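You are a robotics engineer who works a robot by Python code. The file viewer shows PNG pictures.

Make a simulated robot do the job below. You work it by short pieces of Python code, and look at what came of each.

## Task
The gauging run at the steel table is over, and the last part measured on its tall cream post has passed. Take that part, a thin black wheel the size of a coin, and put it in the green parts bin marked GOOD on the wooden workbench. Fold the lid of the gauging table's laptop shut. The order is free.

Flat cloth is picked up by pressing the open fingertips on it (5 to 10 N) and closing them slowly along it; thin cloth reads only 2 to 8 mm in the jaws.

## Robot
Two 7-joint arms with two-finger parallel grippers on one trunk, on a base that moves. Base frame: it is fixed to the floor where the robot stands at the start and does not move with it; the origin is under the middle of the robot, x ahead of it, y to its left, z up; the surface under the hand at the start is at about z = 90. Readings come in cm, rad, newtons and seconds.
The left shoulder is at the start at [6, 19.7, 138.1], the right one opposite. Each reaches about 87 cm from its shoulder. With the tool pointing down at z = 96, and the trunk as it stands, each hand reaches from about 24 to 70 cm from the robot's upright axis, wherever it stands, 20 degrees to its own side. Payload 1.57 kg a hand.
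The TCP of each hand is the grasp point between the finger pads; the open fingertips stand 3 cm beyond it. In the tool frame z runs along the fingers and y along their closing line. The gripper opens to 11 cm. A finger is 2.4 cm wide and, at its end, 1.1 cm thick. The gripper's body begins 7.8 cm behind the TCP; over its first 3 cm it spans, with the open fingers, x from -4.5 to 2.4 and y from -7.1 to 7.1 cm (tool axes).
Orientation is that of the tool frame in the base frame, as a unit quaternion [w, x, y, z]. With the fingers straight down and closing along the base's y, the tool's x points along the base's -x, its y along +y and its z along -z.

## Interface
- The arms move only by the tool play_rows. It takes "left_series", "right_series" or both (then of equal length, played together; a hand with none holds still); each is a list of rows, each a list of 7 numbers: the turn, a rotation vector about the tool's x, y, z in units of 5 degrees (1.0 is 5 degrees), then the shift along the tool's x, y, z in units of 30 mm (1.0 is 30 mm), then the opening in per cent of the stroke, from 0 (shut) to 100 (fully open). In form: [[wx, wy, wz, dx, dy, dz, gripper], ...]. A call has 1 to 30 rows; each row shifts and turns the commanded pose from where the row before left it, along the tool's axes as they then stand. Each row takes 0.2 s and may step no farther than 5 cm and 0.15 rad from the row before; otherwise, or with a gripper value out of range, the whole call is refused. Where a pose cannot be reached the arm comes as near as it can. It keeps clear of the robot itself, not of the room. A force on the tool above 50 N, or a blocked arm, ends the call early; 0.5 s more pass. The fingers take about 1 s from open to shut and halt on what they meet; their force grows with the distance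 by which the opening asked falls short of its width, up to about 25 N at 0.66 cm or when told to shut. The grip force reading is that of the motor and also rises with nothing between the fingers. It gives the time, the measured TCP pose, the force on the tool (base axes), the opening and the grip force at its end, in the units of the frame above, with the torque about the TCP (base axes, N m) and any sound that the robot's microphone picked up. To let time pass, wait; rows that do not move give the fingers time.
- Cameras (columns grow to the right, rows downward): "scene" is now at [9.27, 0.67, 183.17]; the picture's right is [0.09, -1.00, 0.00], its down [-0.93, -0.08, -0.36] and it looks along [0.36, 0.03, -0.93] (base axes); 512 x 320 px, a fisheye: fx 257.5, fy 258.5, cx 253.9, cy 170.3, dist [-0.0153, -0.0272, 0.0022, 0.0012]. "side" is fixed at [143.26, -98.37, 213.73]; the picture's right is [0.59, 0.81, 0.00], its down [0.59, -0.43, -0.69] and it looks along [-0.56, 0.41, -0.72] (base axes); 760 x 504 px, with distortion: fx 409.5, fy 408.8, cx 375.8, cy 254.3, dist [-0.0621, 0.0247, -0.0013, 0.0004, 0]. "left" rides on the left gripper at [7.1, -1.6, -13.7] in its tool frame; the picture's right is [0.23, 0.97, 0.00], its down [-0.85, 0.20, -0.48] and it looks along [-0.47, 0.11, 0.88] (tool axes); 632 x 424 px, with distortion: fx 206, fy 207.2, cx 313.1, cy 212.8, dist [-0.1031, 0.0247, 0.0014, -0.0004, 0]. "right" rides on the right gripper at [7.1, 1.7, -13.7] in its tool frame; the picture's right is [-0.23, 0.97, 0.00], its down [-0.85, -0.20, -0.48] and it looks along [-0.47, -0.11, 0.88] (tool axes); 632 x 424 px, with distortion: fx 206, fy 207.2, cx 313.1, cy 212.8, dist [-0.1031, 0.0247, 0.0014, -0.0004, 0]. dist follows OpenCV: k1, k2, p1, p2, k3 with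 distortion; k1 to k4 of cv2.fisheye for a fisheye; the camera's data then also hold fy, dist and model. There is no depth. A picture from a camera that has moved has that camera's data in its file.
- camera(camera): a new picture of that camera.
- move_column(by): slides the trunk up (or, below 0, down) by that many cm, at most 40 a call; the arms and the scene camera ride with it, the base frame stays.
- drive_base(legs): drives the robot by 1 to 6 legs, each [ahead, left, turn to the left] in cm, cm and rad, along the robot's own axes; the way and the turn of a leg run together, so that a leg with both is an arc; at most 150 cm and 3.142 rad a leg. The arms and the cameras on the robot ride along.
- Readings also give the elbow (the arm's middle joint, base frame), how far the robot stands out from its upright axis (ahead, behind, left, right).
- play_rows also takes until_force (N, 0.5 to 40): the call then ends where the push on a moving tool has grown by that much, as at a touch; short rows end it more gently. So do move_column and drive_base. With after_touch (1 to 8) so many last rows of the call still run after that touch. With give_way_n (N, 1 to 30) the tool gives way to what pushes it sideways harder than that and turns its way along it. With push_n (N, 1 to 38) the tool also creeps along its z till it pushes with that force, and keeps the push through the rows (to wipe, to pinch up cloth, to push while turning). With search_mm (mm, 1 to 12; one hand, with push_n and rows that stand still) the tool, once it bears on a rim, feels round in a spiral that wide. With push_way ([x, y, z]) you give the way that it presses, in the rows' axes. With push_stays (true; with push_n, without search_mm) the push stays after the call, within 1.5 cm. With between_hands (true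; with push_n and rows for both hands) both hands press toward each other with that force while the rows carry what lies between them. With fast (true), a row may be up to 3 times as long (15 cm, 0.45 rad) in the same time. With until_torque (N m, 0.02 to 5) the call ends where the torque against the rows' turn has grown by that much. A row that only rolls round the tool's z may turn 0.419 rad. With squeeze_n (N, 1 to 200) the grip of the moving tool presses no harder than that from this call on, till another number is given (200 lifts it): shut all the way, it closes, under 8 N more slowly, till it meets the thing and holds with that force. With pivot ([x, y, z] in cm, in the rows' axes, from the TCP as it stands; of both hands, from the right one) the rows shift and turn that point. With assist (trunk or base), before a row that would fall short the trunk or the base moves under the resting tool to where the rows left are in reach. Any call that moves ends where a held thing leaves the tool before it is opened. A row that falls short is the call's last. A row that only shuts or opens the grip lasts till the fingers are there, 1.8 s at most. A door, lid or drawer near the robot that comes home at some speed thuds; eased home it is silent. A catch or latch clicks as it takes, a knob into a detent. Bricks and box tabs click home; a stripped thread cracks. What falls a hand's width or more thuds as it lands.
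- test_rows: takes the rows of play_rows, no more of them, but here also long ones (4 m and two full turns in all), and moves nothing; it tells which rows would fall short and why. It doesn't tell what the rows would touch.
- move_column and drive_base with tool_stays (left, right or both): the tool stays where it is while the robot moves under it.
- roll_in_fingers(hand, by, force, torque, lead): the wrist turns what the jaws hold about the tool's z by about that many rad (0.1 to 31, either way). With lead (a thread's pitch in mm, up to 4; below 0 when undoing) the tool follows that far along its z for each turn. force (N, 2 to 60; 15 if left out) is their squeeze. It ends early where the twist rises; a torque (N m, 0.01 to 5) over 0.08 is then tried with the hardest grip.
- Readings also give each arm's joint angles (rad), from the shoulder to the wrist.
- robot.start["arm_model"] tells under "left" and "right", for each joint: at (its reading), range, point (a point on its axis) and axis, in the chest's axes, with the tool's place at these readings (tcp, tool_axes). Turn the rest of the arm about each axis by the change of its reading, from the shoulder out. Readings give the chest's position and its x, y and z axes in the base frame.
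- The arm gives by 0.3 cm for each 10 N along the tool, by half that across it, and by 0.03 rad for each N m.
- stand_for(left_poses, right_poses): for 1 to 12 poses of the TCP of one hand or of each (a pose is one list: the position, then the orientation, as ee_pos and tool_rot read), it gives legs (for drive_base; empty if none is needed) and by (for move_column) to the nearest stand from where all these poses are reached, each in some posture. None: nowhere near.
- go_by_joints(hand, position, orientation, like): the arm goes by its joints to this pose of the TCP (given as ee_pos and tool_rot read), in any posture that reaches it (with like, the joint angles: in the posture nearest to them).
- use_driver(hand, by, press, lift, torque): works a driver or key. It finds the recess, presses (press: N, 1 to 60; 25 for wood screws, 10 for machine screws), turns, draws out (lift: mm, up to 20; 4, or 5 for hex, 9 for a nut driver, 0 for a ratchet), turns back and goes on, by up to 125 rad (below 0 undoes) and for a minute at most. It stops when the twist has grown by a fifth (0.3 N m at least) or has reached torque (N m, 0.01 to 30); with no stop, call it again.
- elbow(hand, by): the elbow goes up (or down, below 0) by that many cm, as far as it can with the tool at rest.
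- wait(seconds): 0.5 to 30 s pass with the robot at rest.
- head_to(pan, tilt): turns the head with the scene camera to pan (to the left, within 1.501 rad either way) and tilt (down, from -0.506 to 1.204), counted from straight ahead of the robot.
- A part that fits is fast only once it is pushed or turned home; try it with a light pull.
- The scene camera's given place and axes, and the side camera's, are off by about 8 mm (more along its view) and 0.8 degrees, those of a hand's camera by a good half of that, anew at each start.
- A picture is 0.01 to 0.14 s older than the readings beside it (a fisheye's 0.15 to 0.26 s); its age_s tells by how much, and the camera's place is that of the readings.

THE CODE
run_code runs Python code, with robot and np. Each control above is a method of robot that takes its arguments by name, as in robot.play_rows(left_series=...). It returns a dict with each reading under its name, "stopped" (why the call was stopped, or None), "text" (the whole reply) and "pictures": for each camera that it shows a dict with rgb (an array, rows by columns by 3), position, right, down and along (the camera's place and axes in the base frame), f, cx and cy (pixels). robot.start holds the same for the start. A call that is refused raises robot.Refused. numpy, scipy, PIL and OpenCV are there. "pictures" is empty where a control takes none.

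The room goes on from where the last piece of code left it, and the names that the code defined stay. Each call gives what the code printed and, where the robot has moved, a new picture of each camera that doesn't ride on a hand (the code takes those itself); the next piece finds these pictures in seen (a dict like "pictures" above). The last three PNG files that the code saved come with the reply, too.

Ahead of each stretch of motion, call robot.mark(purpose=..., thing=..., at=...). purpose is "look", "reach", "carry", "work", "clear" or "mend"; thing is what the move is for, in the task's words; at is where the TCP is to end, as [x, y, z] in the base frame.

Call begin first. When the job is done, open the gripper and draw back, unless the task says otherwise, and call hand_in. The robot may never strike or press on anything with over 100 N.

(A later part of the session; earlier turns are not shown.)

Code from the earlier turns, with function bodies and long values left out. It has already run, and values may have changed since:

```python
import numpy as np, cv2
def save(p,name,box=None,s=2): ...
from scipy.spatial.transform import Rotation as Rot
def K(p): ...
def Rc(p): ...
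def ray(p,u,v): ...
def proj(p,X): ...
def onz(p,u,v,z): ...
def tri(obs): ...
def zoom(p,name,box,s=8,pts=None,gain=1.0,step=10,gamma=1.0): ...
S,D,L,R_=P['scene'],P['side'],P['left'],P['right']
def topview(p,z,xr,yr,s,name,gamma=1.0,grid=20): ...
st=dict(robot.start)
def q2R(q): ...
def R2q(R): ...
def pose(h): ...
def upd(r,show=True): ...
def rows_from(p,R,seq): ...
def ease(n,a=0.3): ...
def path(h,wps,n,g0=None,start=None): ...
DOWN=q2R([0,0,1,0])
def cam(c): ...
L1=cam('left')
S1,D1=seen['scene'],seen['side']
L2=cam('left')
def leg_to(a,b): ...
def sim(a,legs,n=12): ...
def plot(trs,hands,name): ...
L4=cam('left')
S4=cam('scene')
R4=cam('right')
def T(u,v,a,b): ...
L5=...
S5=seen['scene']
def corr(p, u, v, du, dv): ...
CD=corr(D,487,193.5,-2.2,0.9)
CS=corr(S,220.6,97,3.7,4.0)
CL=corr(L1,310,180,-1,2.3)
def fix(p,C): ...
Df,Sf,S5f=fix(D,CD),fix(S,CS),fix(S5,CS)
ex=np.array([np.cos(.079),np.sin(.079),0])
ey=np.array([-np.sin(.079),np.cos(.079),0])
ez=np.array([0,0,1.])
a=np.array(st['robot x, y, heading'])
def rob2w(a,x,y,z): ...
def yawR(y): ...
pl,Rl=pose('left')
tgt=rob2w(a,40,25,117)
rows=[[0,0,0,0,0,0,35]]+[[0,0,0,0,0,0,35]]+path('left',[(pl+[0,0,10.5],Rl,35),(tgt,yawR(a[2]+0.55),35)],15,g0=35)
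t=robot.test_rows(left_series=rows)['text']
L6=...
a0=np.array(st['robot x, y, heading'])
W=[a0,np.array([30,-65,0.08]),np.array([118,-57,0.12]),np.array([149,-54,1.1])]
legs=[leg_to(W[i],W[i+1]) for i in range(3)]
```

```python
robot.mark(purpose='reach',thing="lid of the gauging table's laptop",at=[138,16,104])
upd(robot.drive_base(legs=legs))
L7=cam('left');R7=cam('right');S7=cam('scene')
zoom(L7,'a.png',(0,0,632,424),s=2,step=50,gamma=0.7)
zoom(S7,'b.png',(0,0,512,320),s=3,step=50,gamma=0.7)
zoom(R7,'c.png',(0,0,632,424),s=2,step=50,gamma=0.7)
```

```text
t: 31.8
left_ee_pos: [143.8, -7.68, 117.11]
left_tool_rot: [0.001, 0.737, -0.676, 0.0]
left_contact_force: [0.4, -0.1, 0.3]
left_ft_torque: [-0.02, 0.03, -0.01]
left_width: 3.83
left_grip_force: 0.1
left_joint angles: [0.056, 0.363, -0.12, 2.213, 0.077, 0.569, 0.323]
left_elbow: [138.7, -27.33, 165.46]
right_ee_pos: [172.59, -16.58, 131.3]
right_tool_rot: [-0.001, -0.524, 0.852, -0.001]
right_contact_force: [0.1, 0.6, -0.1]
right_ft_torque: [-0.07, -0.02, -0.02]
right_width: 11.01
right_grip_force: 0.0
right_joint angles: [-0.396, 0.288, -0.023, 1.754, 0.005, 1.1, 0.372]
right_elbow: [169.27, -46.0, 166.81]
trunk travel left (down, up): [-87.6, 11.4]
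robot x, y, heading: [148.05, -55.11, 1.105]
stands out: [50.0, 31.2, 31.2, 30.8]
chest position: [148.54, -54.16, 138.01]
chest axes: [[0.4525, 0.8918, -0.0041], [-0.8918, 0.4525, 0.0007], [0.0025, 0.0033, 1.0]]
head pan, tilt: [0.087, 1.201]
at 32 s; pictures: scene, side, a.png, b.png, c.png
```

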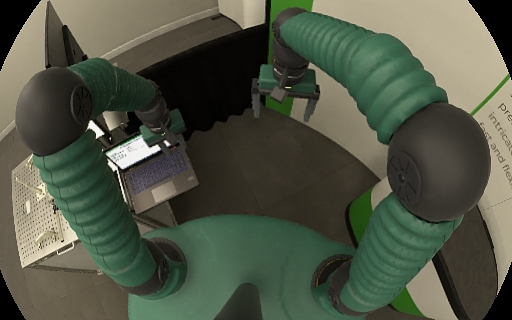

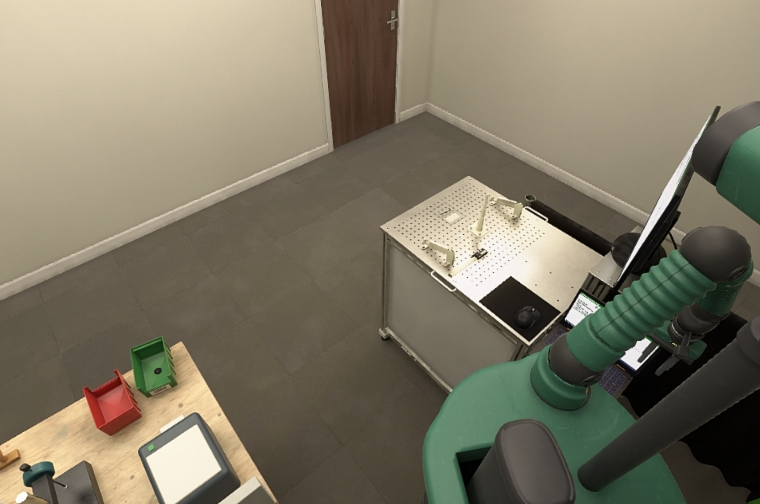

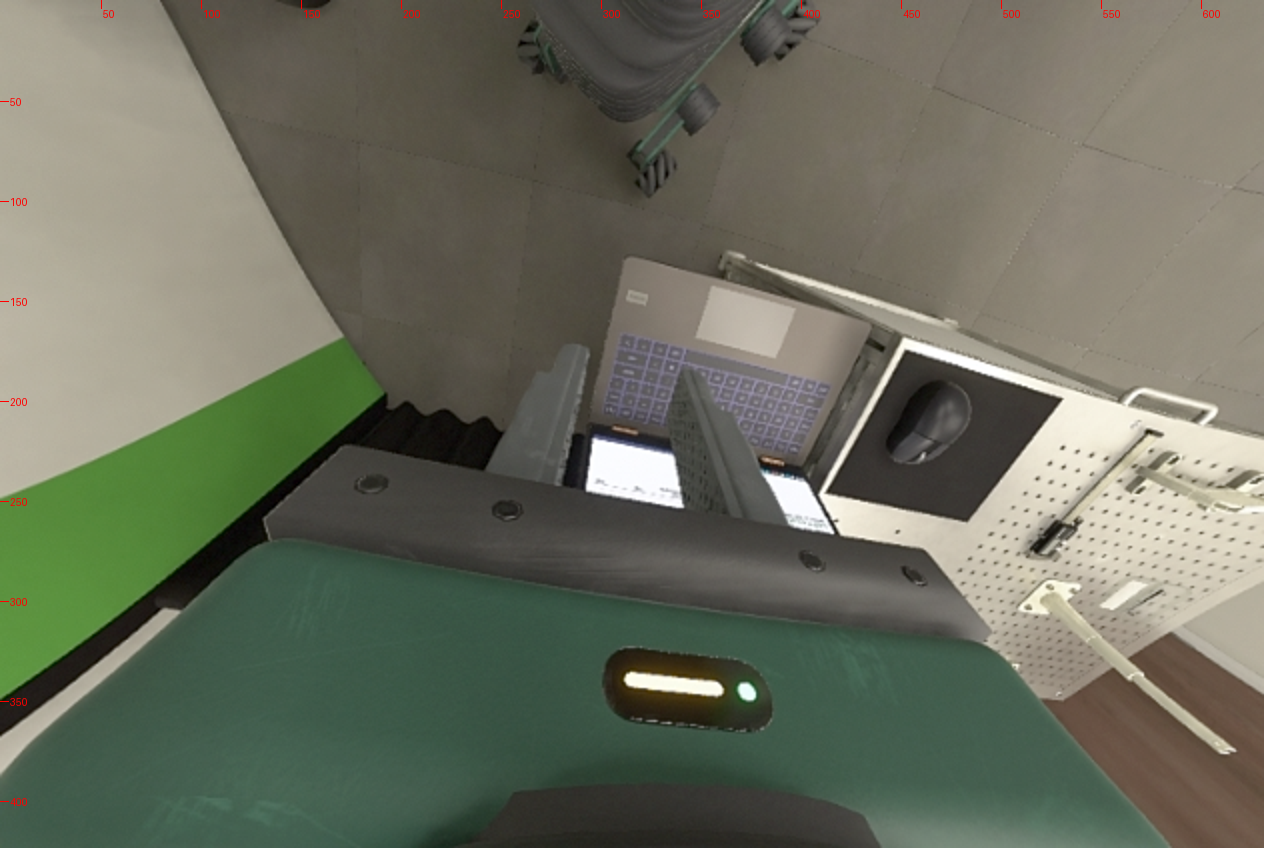

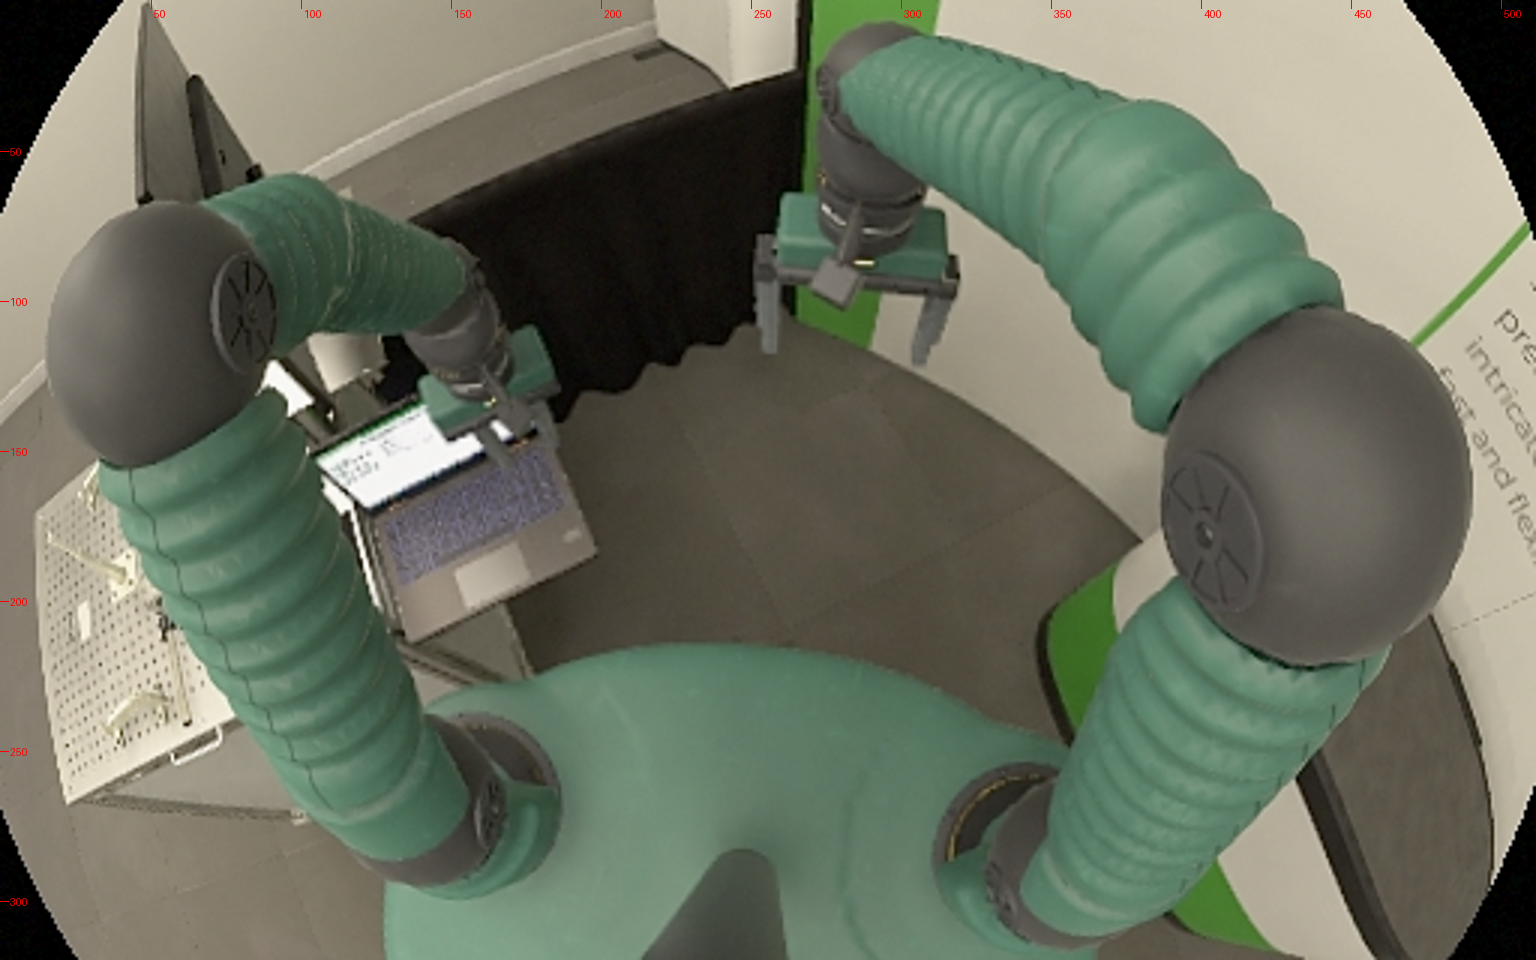

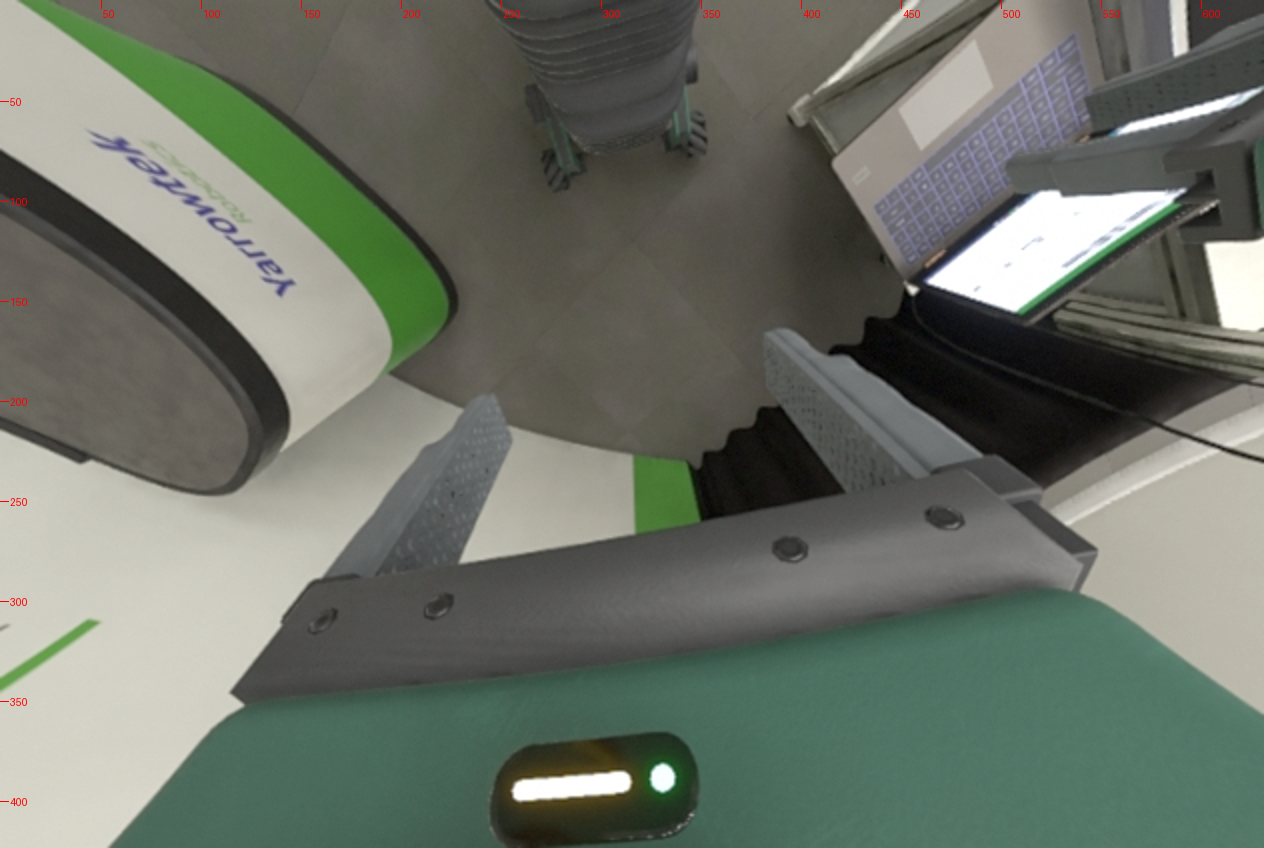

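```python
zoom(L7,'a.png',(280,115,450,275),s=8,gamma=0.7)
zoom(S7,'b.png',(85,95,210,220),s=9,gamma=0.7)
zoom(R7,'c.png',(400,0,632,240),s=6,gamma=0.6)
```

```text
at 32 s; pictures: a.png, b.png, c.png
```

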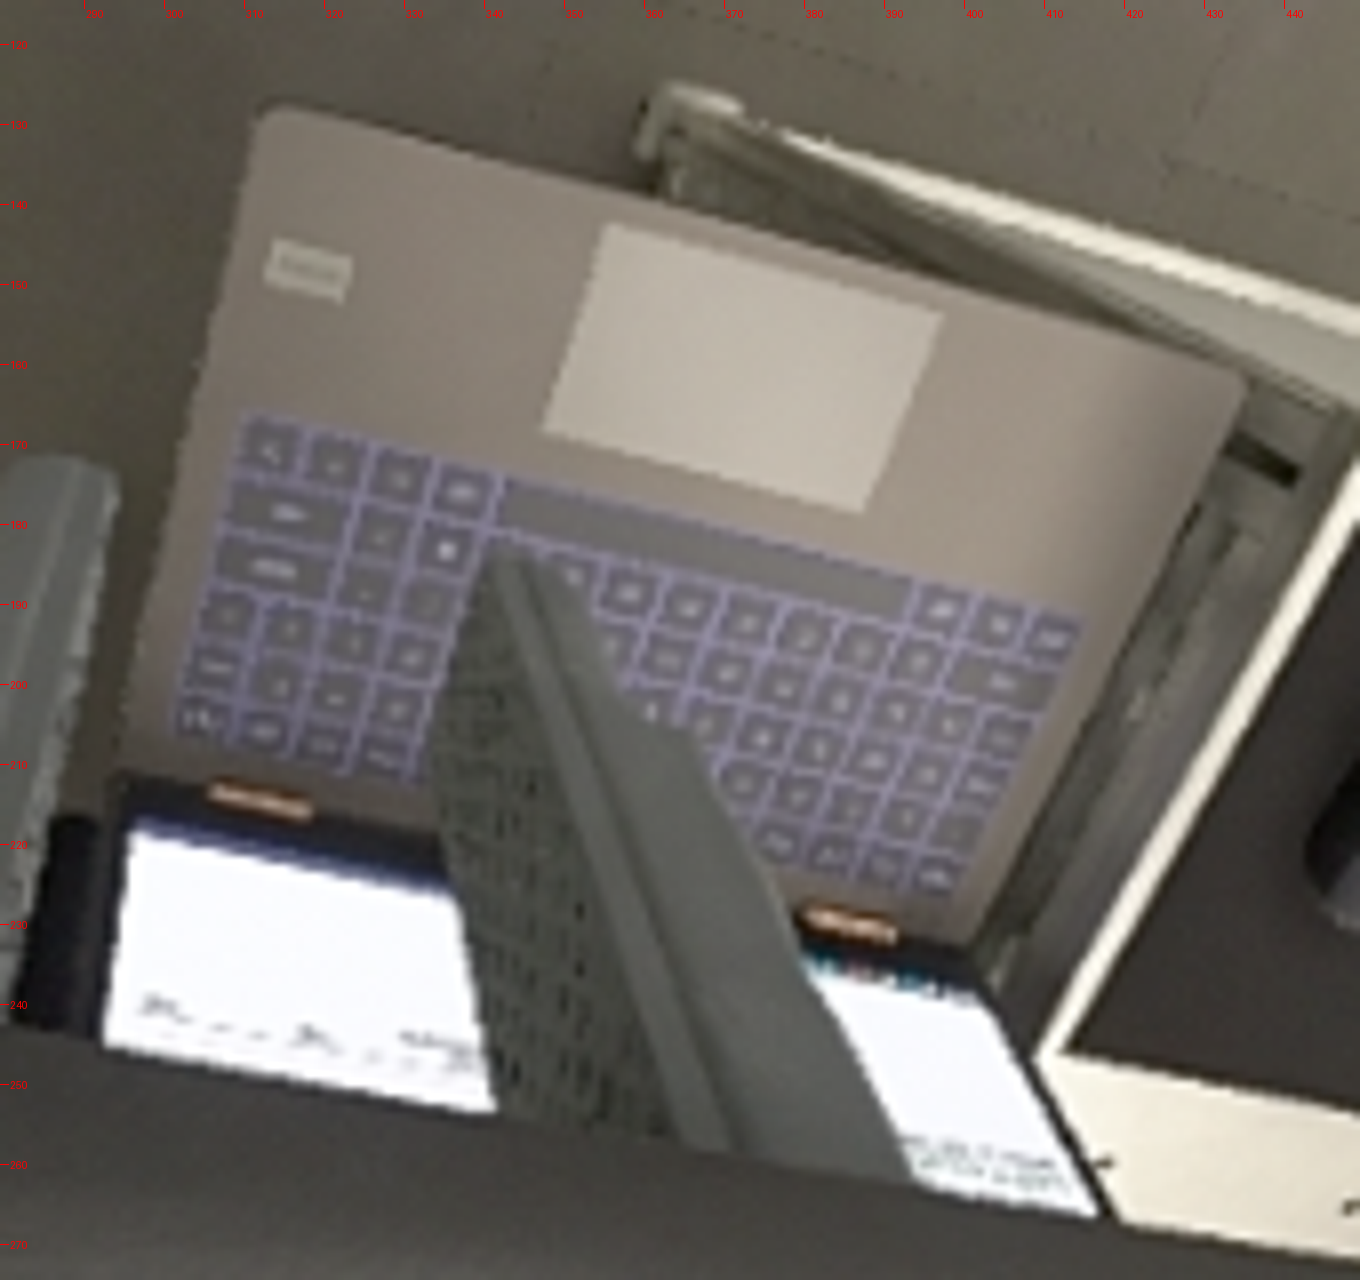

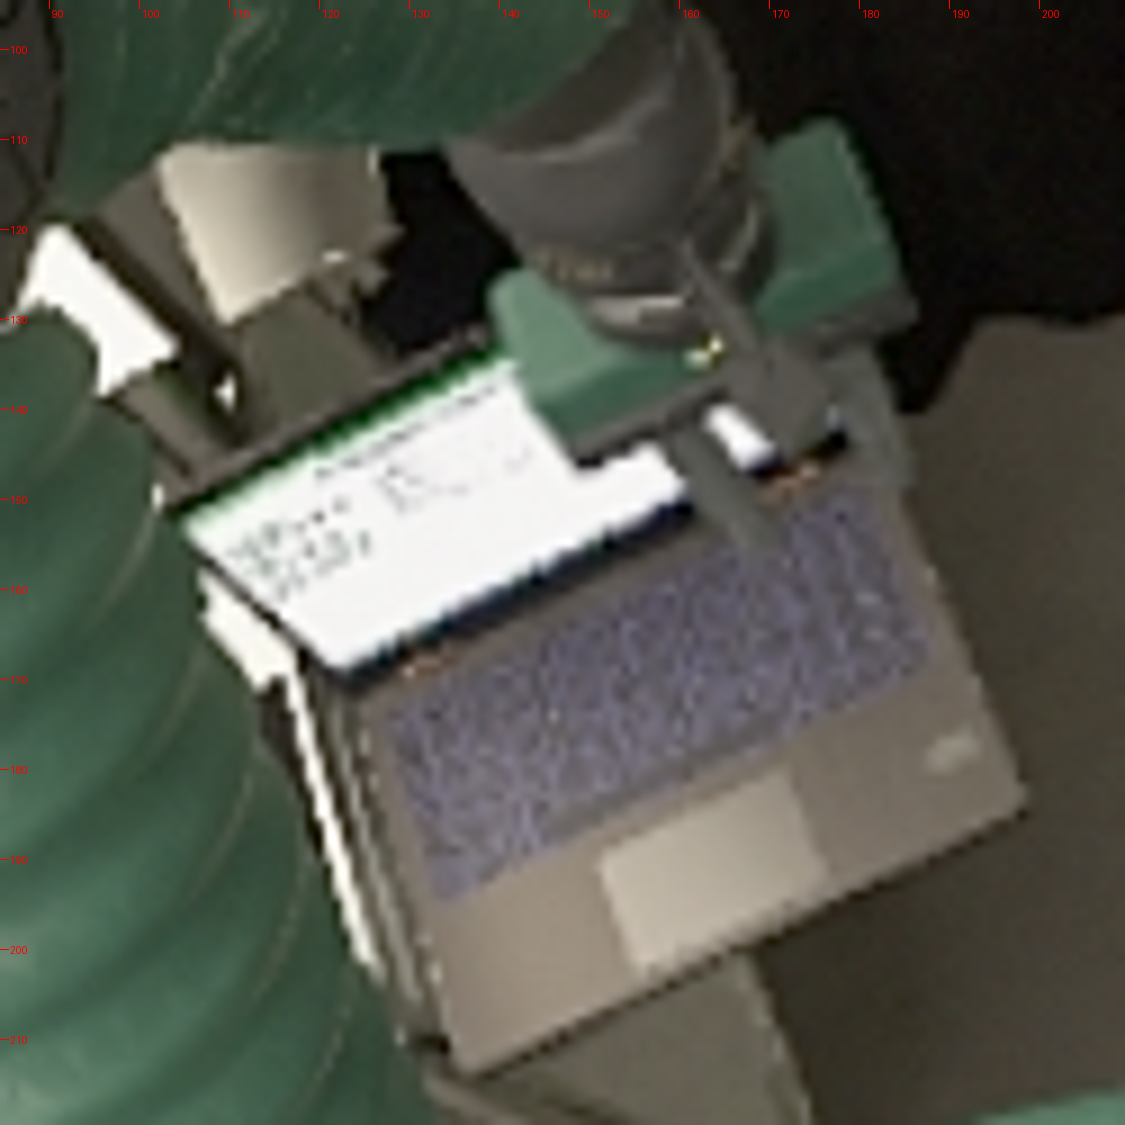

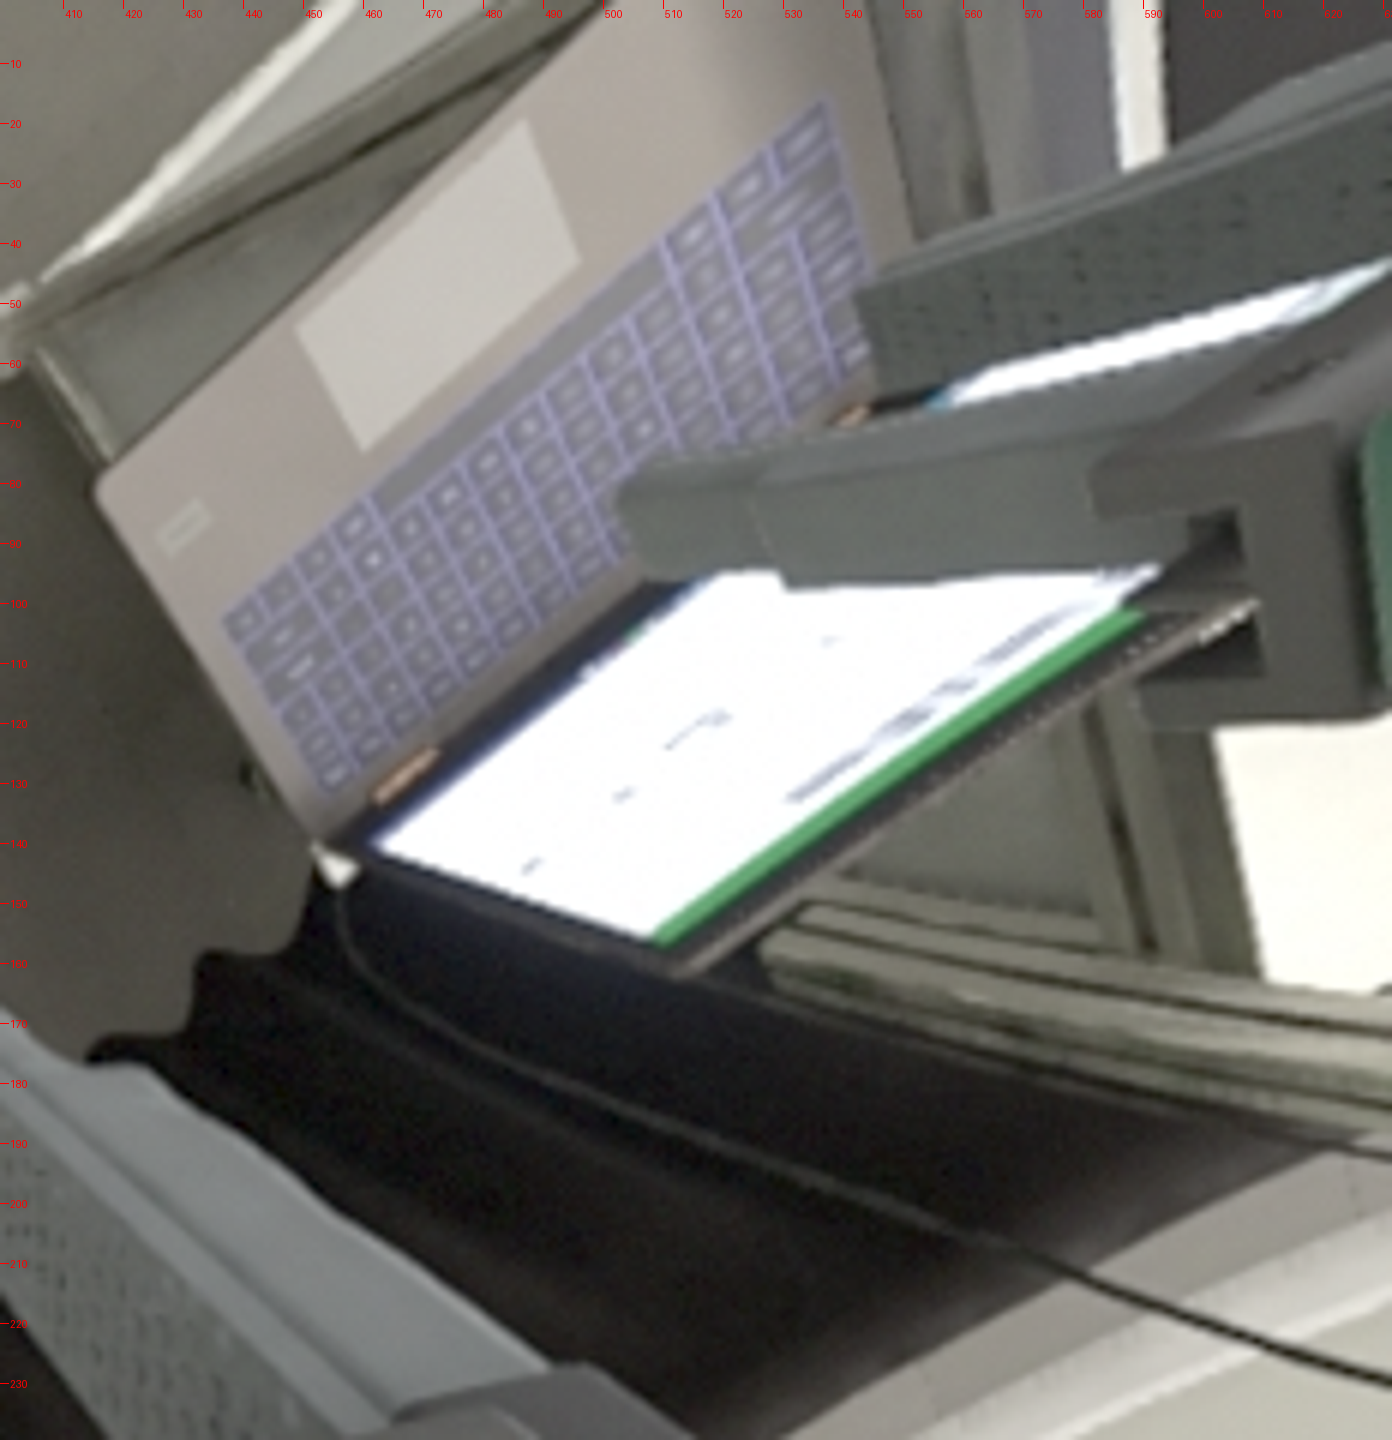

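```python
from scipy.optimize import least_squares
obs={
'wheel':[('S',S,220.6,97),('D',D,487,193.5),('L',L1,306.8,164),('L',L2,315.1,193.4)],
'cnl':[('S',S,152.5,195),('D',D,468,175.3),('L',L,365.5,114),('R',R_,504,22)],
'cnr':[('S',S,307.5,198),('D',D,379.5,227.5),('L',L,118,80),('R',R_,249,107)],
'knot1':[('L',L4,374,182),('D',D,180.3,405),('R',R4,442,188),('S',S4,198.5,115)],
'knot2':[('L',L4,436.5,184),('D',D,219,414),('R',R4,486,170),('L',L5,529.5,259)],
'sticker':[('L',L7,318,148.2),('S',S7,190.4,178.3),('R',R7,430.2,87.3),('D',D,603,402.3),('L',L6,582.3,317.5)],
'tp1':[('L',L7,355.2,142.2),('S',S7,176.4,190.7),('R',R7,448.7,54.3),('D',D,577.5,392)],
'tp2':[('L',L7,397.4,153.8),('S',S7,155.3,202.8),('R',R7,487.2,19),('D',D,552,371)],
'tp3':[('L',L7,387.3,178.7),('S',S7,150.8,190),('R',R7,496.4,43),('D',D,561.5,361.3)],
'tp4':[('L',L7,347,168.4),('S',S7,171.2,178.8),('R',R7,459.8,75)],
'hingeR':[('L',L7,312,214.4),('S',S7,172,148.2),('R',R7,467,128.7),('D',D,620.5,367)],
'hingeL':[('L',L7,385.6,229.8),('S',S7,132.2,168.2),('D',D,570.3,330.2)],
'FR':[('L',L7,312,127),('S',S7,199,183.3),('R',R7,414.3,81),('D',D,603,415.5)],
'FL':[('L',L7,436,161.3),('S',S7,135.8,214),('D',D,526.5,353.5)],
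'scrTR':[('R',R7,510,157.5),('D',D,660,344.5)],
'lidTR':[('R',R7,513,162),('D',D,665.3,343)],
'scrTL':[('S',S7,103.8,151.8),('D',D,580.5,290.5)],
'lidTL':[('S',S7,102,150),('D',D,580,288)],
'shelfB':[('S',S7,129,120.3),('D',D,635.5,303)],
'shelfF':[('S',S7,95.5,138.3),('D',D,587.5,271.5),('S',S,246.5,14)],
'monBR':[('S',S7,110.5,142.5),('D',D,614,291)],
}
names=list(obs);cams='SDLR'
X0=np.array([tri([(p,u,v) for c,p,u,v in obs[n]])[0] for n in names])
pre=[(i,cams.index(c),np.array(p['position']),Rc(p),Rc(p).T@ray(p,u,v)[1],p['f']) for i,n in enumerate(names) for c,p,u,v in obs[n]]
# fingertip (known in the tool frame) constraints
pl1,Rl1=np.array([62.67,16.61,120.79]),q2R([-0.002,-0.002,1.0,0.001])
known=[(pl1+Rl1.apply([1.2,0,3]),'L',L1,316.3,178.2),(pl1+Rl1.apply([1.2,2.85,3]),'D',D1,495.5,173.5),(pl1+Rl1.apply([1.2,0,3]),'S',S1,215,86)]
prek=[(X,cams.index(c),np.array(p['position']),Rc(p),Rc(p).T@ray(p,u,v)[1],p['f']) for X,c,p,u,v in known]
def res(x):
    cp=x[:24].reshape(4,6);Xs=x[24:].reshape(-1,3);out=[]
    Rs=[Rot.from_rotvec(c[:3]).as_matrix() for c in cp]
    for i,k,o,R,d,f in pre+prek:
        Xi=Xs[i] if np.isscalar(i) else i
        c=Rs[k].T@(R.T@(Xi-o)-cp[k,3:]);out+=list((c/np.linalg.norm(c)-d)*f/0.6)
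    for k in range(4):
        s=1 if k<2 else .55
        out+=list(cp[k,:3]/(0.01*s))+list(cp[k,3:]/(0.6*s))
    return np.array(out)
sol=least_squares(res,np.r_[np.zeros(24),X0.ravel()],loss='soft_l1')
CP=sol.x[:24].reshape(4,6);PT=dict(zip(names,sol.x[24:].reshape(-1,3)))
print(np.degrees(CP[:,:3]),CP[:,3:],np.sqrt(np.mean(sol.fun**2)))
for n in names: print(n,PT[n])
def fx(p,c):
    k=cams.index(c);q=dict(p);R=Rc(p);q['position']=np.array(p['position'])+R@CP[k,3:];q['right'],q['down'],q['along']=(R@Rot.from_rotvec(CP[k,:3]).as_matrix()).T;return q
print('mon top far',tri([(fx(S7,'S'),48,0),(fx(D,'D'),718,106)]))
print('cable',[ (ray(fx(R7,'R'),u,v)[1]) for u,v in [(460,162),(550,204),(630,229)]])
```

```text
[[-0.51  0.69 -0.12]
 [ 0.07 -0.19 -0.13]
 [-0.05  0.08  0.38]
 [-0.08 -0.1   0.09]] [[ 0.09  0.22  0.65]
 [ 0.22  0.21  0.85]
 [ 0.06  0.31 -0.09]
 [ 0.17  0.06  0.38]] 0.6385467001644165
wheel [ 62.45  15.88 110.25]
cnl [30.53 41.47 89.99]
cnr [ 35.   -18.39  89.45]
knot1 [  65.33 -116.88   90.52]
knot2 [  75.13 -107.93   90.49]
sticker [141.84  -6.28  85.76]
tp1 [134.66  -9.96  85.8 ]
tp2 [124.7  -10.76  85.8 ]
tp3 [124.19  -4.79  85.61]
tp4 [134.22  -4.04  85.89]
hingeR [138.17   9.42  86.2 ]
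hingeL [118.32   7.84  86.29]
FR [144.42 -10.    85.61]
FL [114.88 -12.23  85.38]
scrTR [141.98  10.95 104.57]
lidTR [142.73  11.06 106.18]
scrTL [114.31   8.42 105.2 ]
lidTL [113.31   9.97 104.52]
shelfB [129.44  11.48 112.25]
shelfF [113.04  11.98 110.86]
monBR [125.17  -1.24 122.22]
mon top far (array([109.03,  58.46, 154.74]), [0.47, 0.47])
cable [array([-0.33,  0.53, -0.79]), array([-0.43,  0.71, -0.56]), array([-0.48,  0.77, -0.43])]
at 32 s; pictures: none, as the robot has not moved
```

```python
H=np.array([138.17,9.42,86.25])+0.6*ex
RT=yawR(0.079+np.pi/2)
def LP(s,h,x=0): return H+s*ey+h*ez+x*ex
def arc(phi,r=16.5,t=0.3):
    f=np.radians(phi); return LP(-r*np.cos(f)+t*np.sin(f)+1.2, r*np.sin(f)+t*np.cos(f)+3)
end=LP(4.5,19.6)
rows=path('left',[(LP(0.5,27.5,0.6),RT,0),(LP(4.3,24),RT,0),(end,RT,0)],13,g0=35)
more=rows_from(end,RT,[(arc(p),RT,0) for p in np.linspace(90,0,10)])
t=robot.test_rows(left_series=rows+more)['text'];print(t,end,arc(0))
if 'every row' in t:
    robot.mark(purpose='reach',thing="lid of the gauging table's laptop",at=[float(x) for x in end])
    upd(robot.play_rows(left_series=rows))
    L8=cam('left');R8=cam('right');S8=cam('scene')
    zoom(L8,'a.png',(0,0,632,424),s=2,step=50,gamma=0.7)
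    zoom(R8,'c.png',(400,0,632,280),s=4,gamma=0.6)
```

```text
every row is in reach [138.41  13.95 105.85] [139.98  -5.78  89.55]
t: 35.3
left_ee_pos: [138.07, 14.07, 105.98]
left_tool_rot: [-0.001, 0.735, -0.678, 0.001]
left_contact_force: [-0.3, -0.1, -0.2]
left_ft_torque: [0.06, -0.02, 0.04]
left_width: 0.0
left_grip_force: 0.1
left_joint angles: [0.325, 1.1, -0.099, 1.223, 0.122, 0.824, 0.096]
left_elbow: [137.25, -11.44, 149.03]
right_ee_pos: [172.36, -16.58, 131.42]
right_tool_rot: [0.0, -0.524, 0.852, -0.001]
right_contact_force: [-0.2, -0.3, -0.2]
right_ft_torque: [0.01, 0.0, 0.06]
right_width: 11.01
right_grip_force: 0.0
right_joint angles: [-0.394, 0.288, -0.023, 1.756, 0.007, 1.098, 0.37]
right_elbow: [169.27, -46.0, 166.81]
left joints allow a turn about the tool's z of: [3.665, -3.316]
trunk travel left (down, up): [-87.6, 11.4]
robot x, y, heading: [148.05, -55.11, 1.105]
stands out: [62.2, 31.3, 46.1, 30.8]
chest position: [148.25, -54.26, 137.93]
chest axes: [[0.4525, 0.8918, -0.0026], [-0.8918, 0.4525, -0.0013], [0.0, 0.0029, 1.0]]
head pan, tilt: [0.087, 1.201]
at 35 s; pictures: scene, side, a.png, c.png
```

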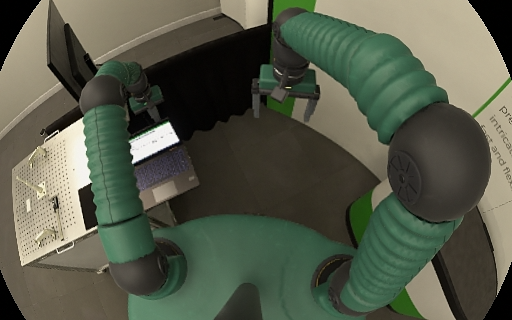

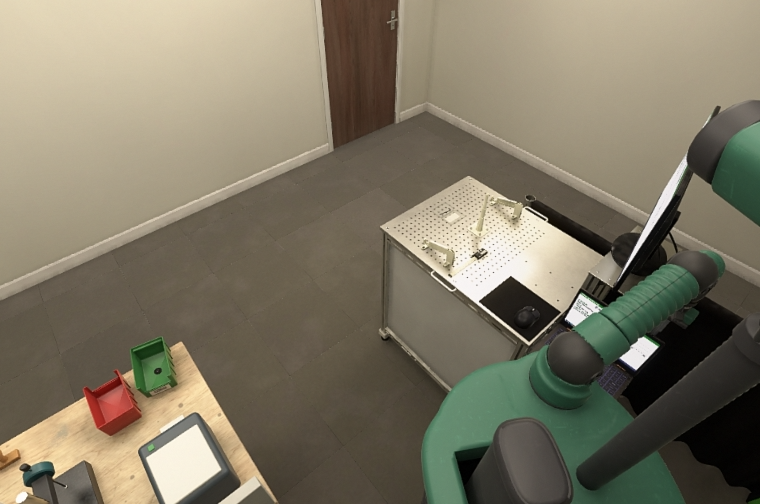

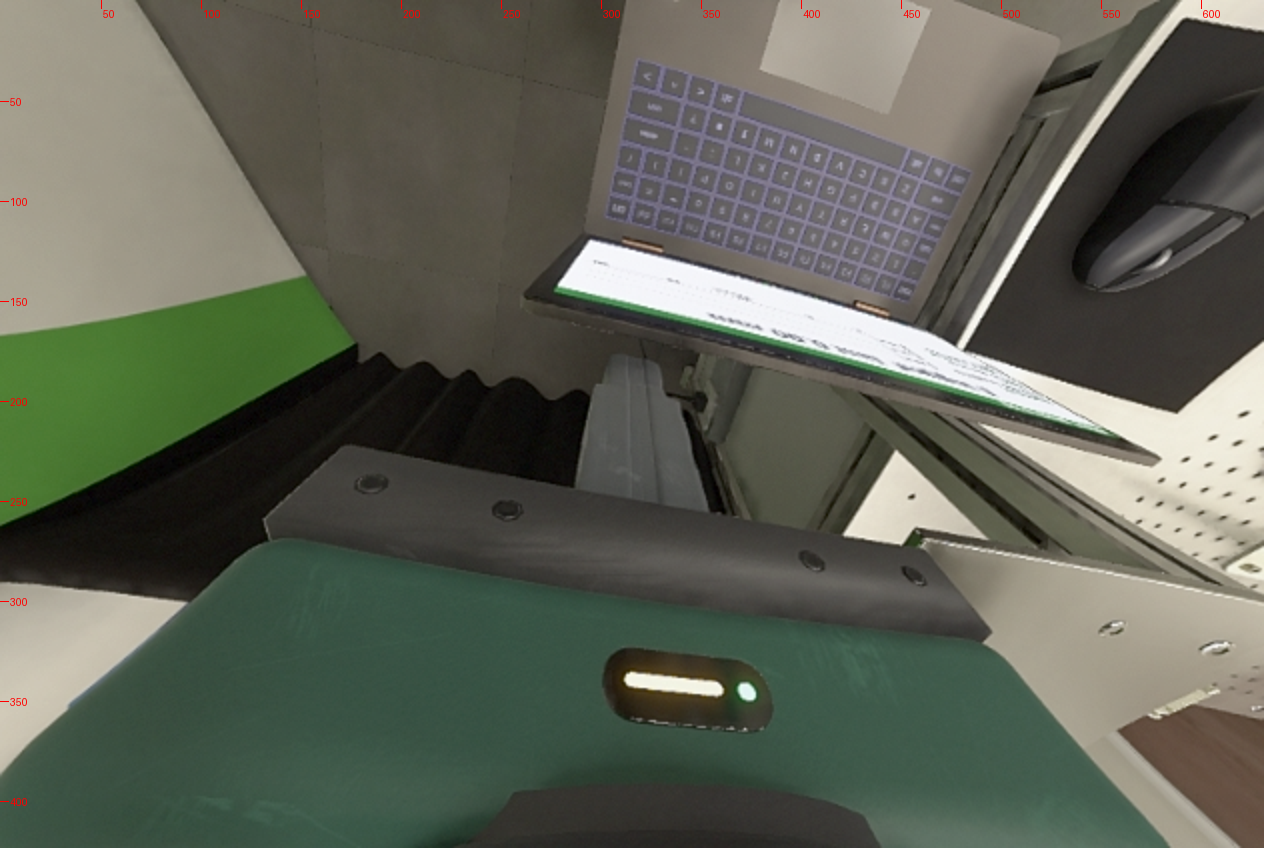

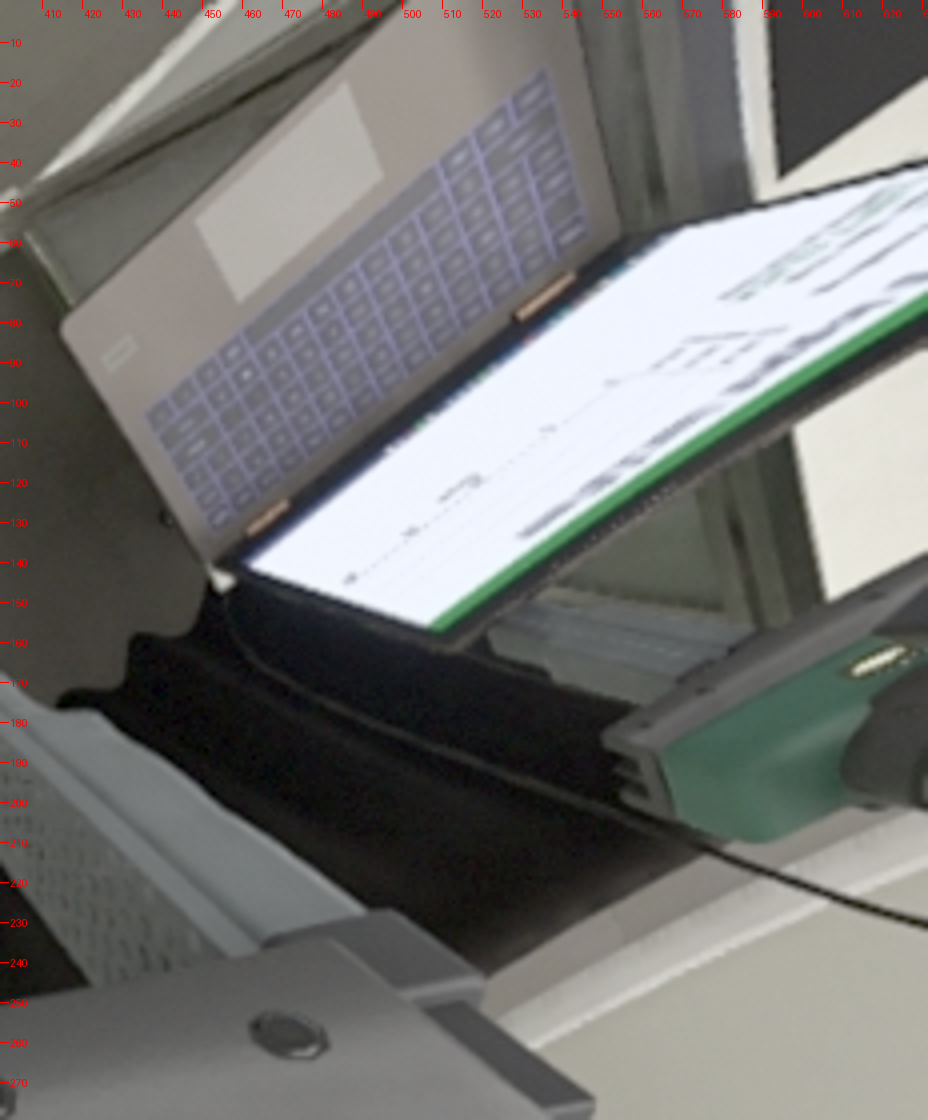

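```python
print('lidTR',tri([(fx(L8,'L'),260.5,151),(fx(R7,'R'),513,162)]),'hingeR',tri([(fx(L8,'L'),321,122),(fx(L7,'L'),312,214.4)]))
robot.mark(purpose='work',thing="lid of the gauging table's laptop",at=[float(x) for x in arc(0)])
seq=[(LP(s,19.55),RT,0) for s in (3.75,3.0,2.25)]+[(arc(p),RT,0) for p in (90,87.5,85,82.5)]
rows=rows_from(end,RT,seq)
upd(robot.play_rows(left_series=rows,until_force=9))
L9=cam('left');R9=cam('right')
zoom(L9,'a.png',(0,0,632,424),s=2,step=50,gamma=0.7,pts=proj(fx(L9,'L'),[PT[k] for k in('tp3','tp4','hingeR','hingeL')]))
zoom(R9,'c.png',(400,0,632,280),s=4,gamma=0.6,pts=proj(fx(R9,'R'),[PT[k] for k in('tp1','tp2','tp3','tp4','hingeR','hingeL','FR')]))
```

```text
lidTR (array([142.67,  11.11, 106.08]), [0.01, 0.01]) hingeR (array([138.21,   9.43,  86.17]), [0.0, 0.0])
t: 37.7
left_ee_pos: [138.65, 8.77, 105.76]
left_tool_rot: [-0.001, 0.735, -0.678, 0.0]
left_contact_force: [-0.2, 2.1, 0.2]
left_ft_torque: [0.04, 0.01, -0.01]
left_width: 0.0
left_grip_force: 0.1
left_joint angles: [0.297, 0.965, -0.093, 1.529, 0.129, 0.649, 0.096]
left_elbow: [137.54, -13.05, 152.63]
right_ee_pos: [172.36, -16.58, 131.42]
right_tool_rot: [0.0, -0.524, 0.852, -0.001]
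right_contact_force: [0.0, 0.2, 0.1]
right_ft_torque: [-0.04, 0.0, 0.04]
right_width: 11.01
right_grip_force: 0.0
right_joint angles: [-0.394, 0.288, -0.023, 1.756, 0.007, 1.098, 0.37]
right_elbow: [169.27, -46.0, 166.81]
left joints allow a turn about the tool's z of: [3.84, -3.491]
trunk travel left (down, up): [-87.6, 11.4]
robot x, y, heading: [148.05, -55.11, 1.105]
stands out: [57.7, 31.3, 43.3, 30.8]
chest position: [148.24, -54.25, 137.93]
chest axes: [[0.4525, 0.8918, -0.0026], [-0.8918, 0.4525, -0.0014], [-0.0001, 0.003, 1.0]]
head pan, tilt: [0.087, 1.201]
at 38 s; pictures: scene, side, a.png, c.png
```

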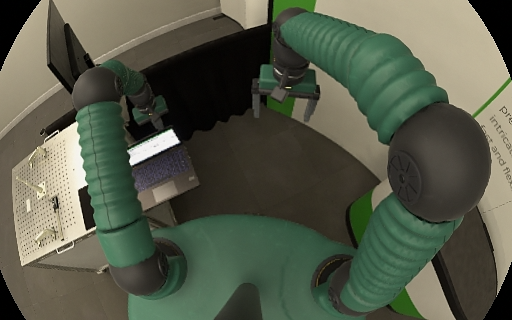

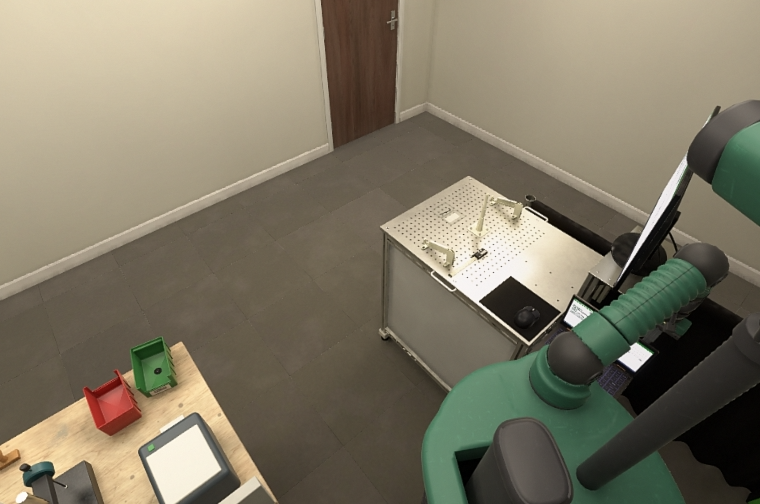

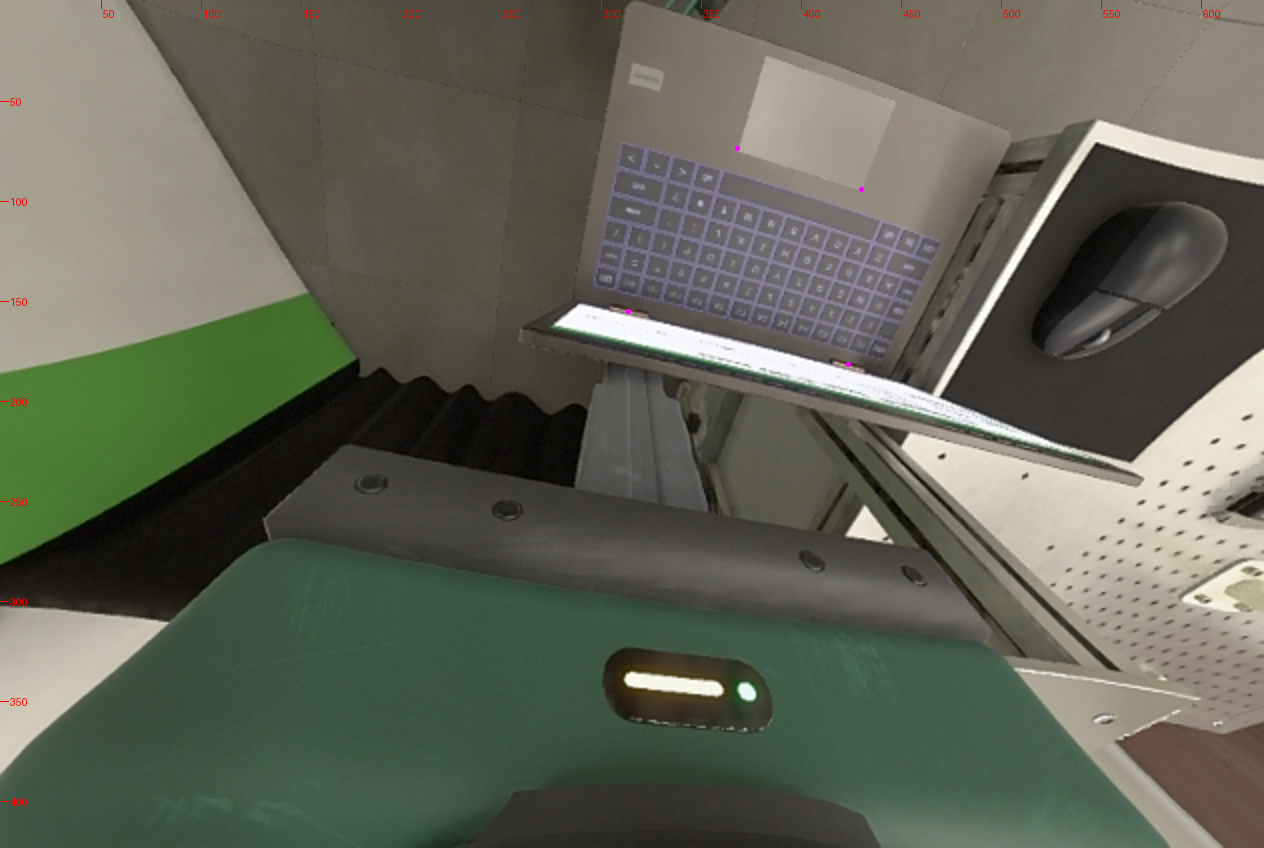

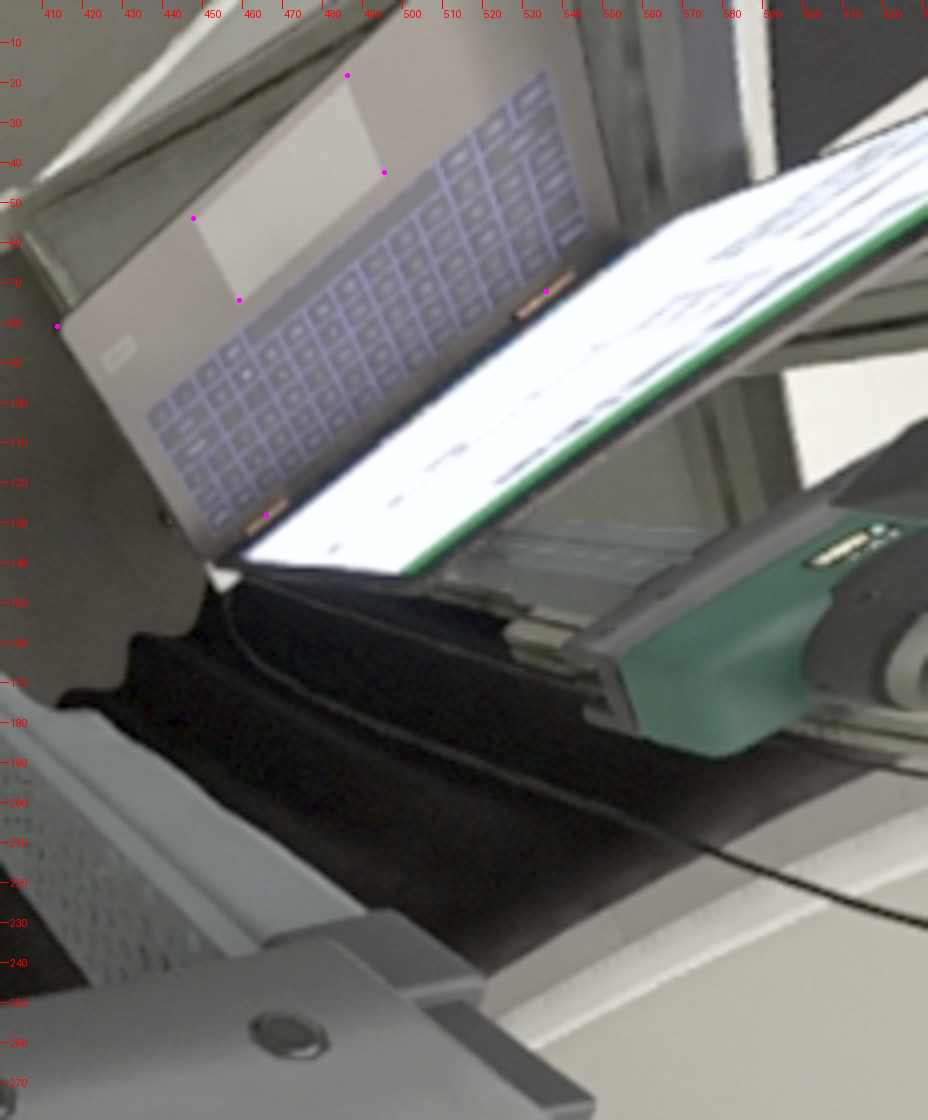

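```python
ph=82.5+(5-82.5)*ease(16,0.2)
rows=rows_from(arc(82.5),RT,[(arc(p),RT,0) for p in ph])
r=upd(robot.play_rows(left_series=rows),False);print(r['text'][:420])
if not r['stopped']:
    rows=rows_from(arc(5),RT,[(arc(p),RT,0) for p in np.linspace(5,-2.2,13)[1:]])
    upd(robot.play_rows(left_series=rows,until_force=5))
L10=cam('left');R10=cam('right')
zoom(L10,'a.png',(0,0,632,424),s=2,step=50,gamma=0.7,pts=proj(fx(L10,'L'),[PT[k] for k in('FR','FL')]))
zoom(R10,'c.png',(380,0,600,180),s=6,gamma=0.6,pts=proj(fx(R10,'R'),[PT[k] for k in('hingeR','hingeL','FR')]))
```

```text
t: 41.2
left_ee_pos: [139.83, -5.76, 91.15]
left_tool_rot: [0.0, 0.735, -0.678, 0.001]
left_contact_force: [-0.7, 0.8, 0.0]
left_ft_torque: [0.02, 0.02, 0.02]
left_width: 0.0
left_grip_force: 0.0
left_joint angles: [0.276, 1.187, -0.007, 1.908, 0.171, 0.047, 0.099]
left_elbow: [139.06, -10.68, 146.3]
right_ee_pos: [172.36, -16.6, 131.42]
right_tool_rot: [0.0, -0.524, 0.852, -0.001]
right_contact_force: [-0.1, 0.2, 1.
t: 43.9
left_ee_pos: [139.76, -5.68, 89.08]
left_tool_rot: [-0.001, 0.735, -0.678, 0.001]
left_contact_force: [-0.5, -0.1, 1.1]
left_ft_torque: [0.02, -0.03, 0.01]
left_width: 0.0
left_grip_force: 0.2
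left_joint angles: [0.281, 1.253, -0.003, 1.861, 0.169, 0.028, 0.098]
left_elbow: [139.17, -10.47, 144.66]
right_ee_pos: [172.36, -16.6, 131.43]
right_tool_rot: [0.0, -0.524, 0.852, -0.001]
right_contact_force: [0.6, 0.2, 0.0]
right_ft_torque: [0.05, -0.03, -0.03]
right_width: 11.01
right_grip_force: 0.2
right_joint angles: [-0.394, 0.29, -0.023, 1.754, 0.007, 1.098, 0.37]
right_elbow: [169.27, -46.0, 166.81]
left joints allow a turn about the tool's z of: [4.538, -4.014]
trunk travel left (down, up): [-87.6, 11.4]
robot x, y, heading: [148.05, -55.11, 1.105]
stands out: [49.8, 31.3, 35.6, 30.8]
chest position: [148.09, -54.27, 137.94]
chest axes: [[0.4525, 0.8918, -0.0022], [-0.8918, 0.4525, -0.001], [0.0001, 0.0024, 1.0]]
head pan, tilt: [0.087, 1.201]
at 44 s; pictures: scene, side, a.png, c.png
```

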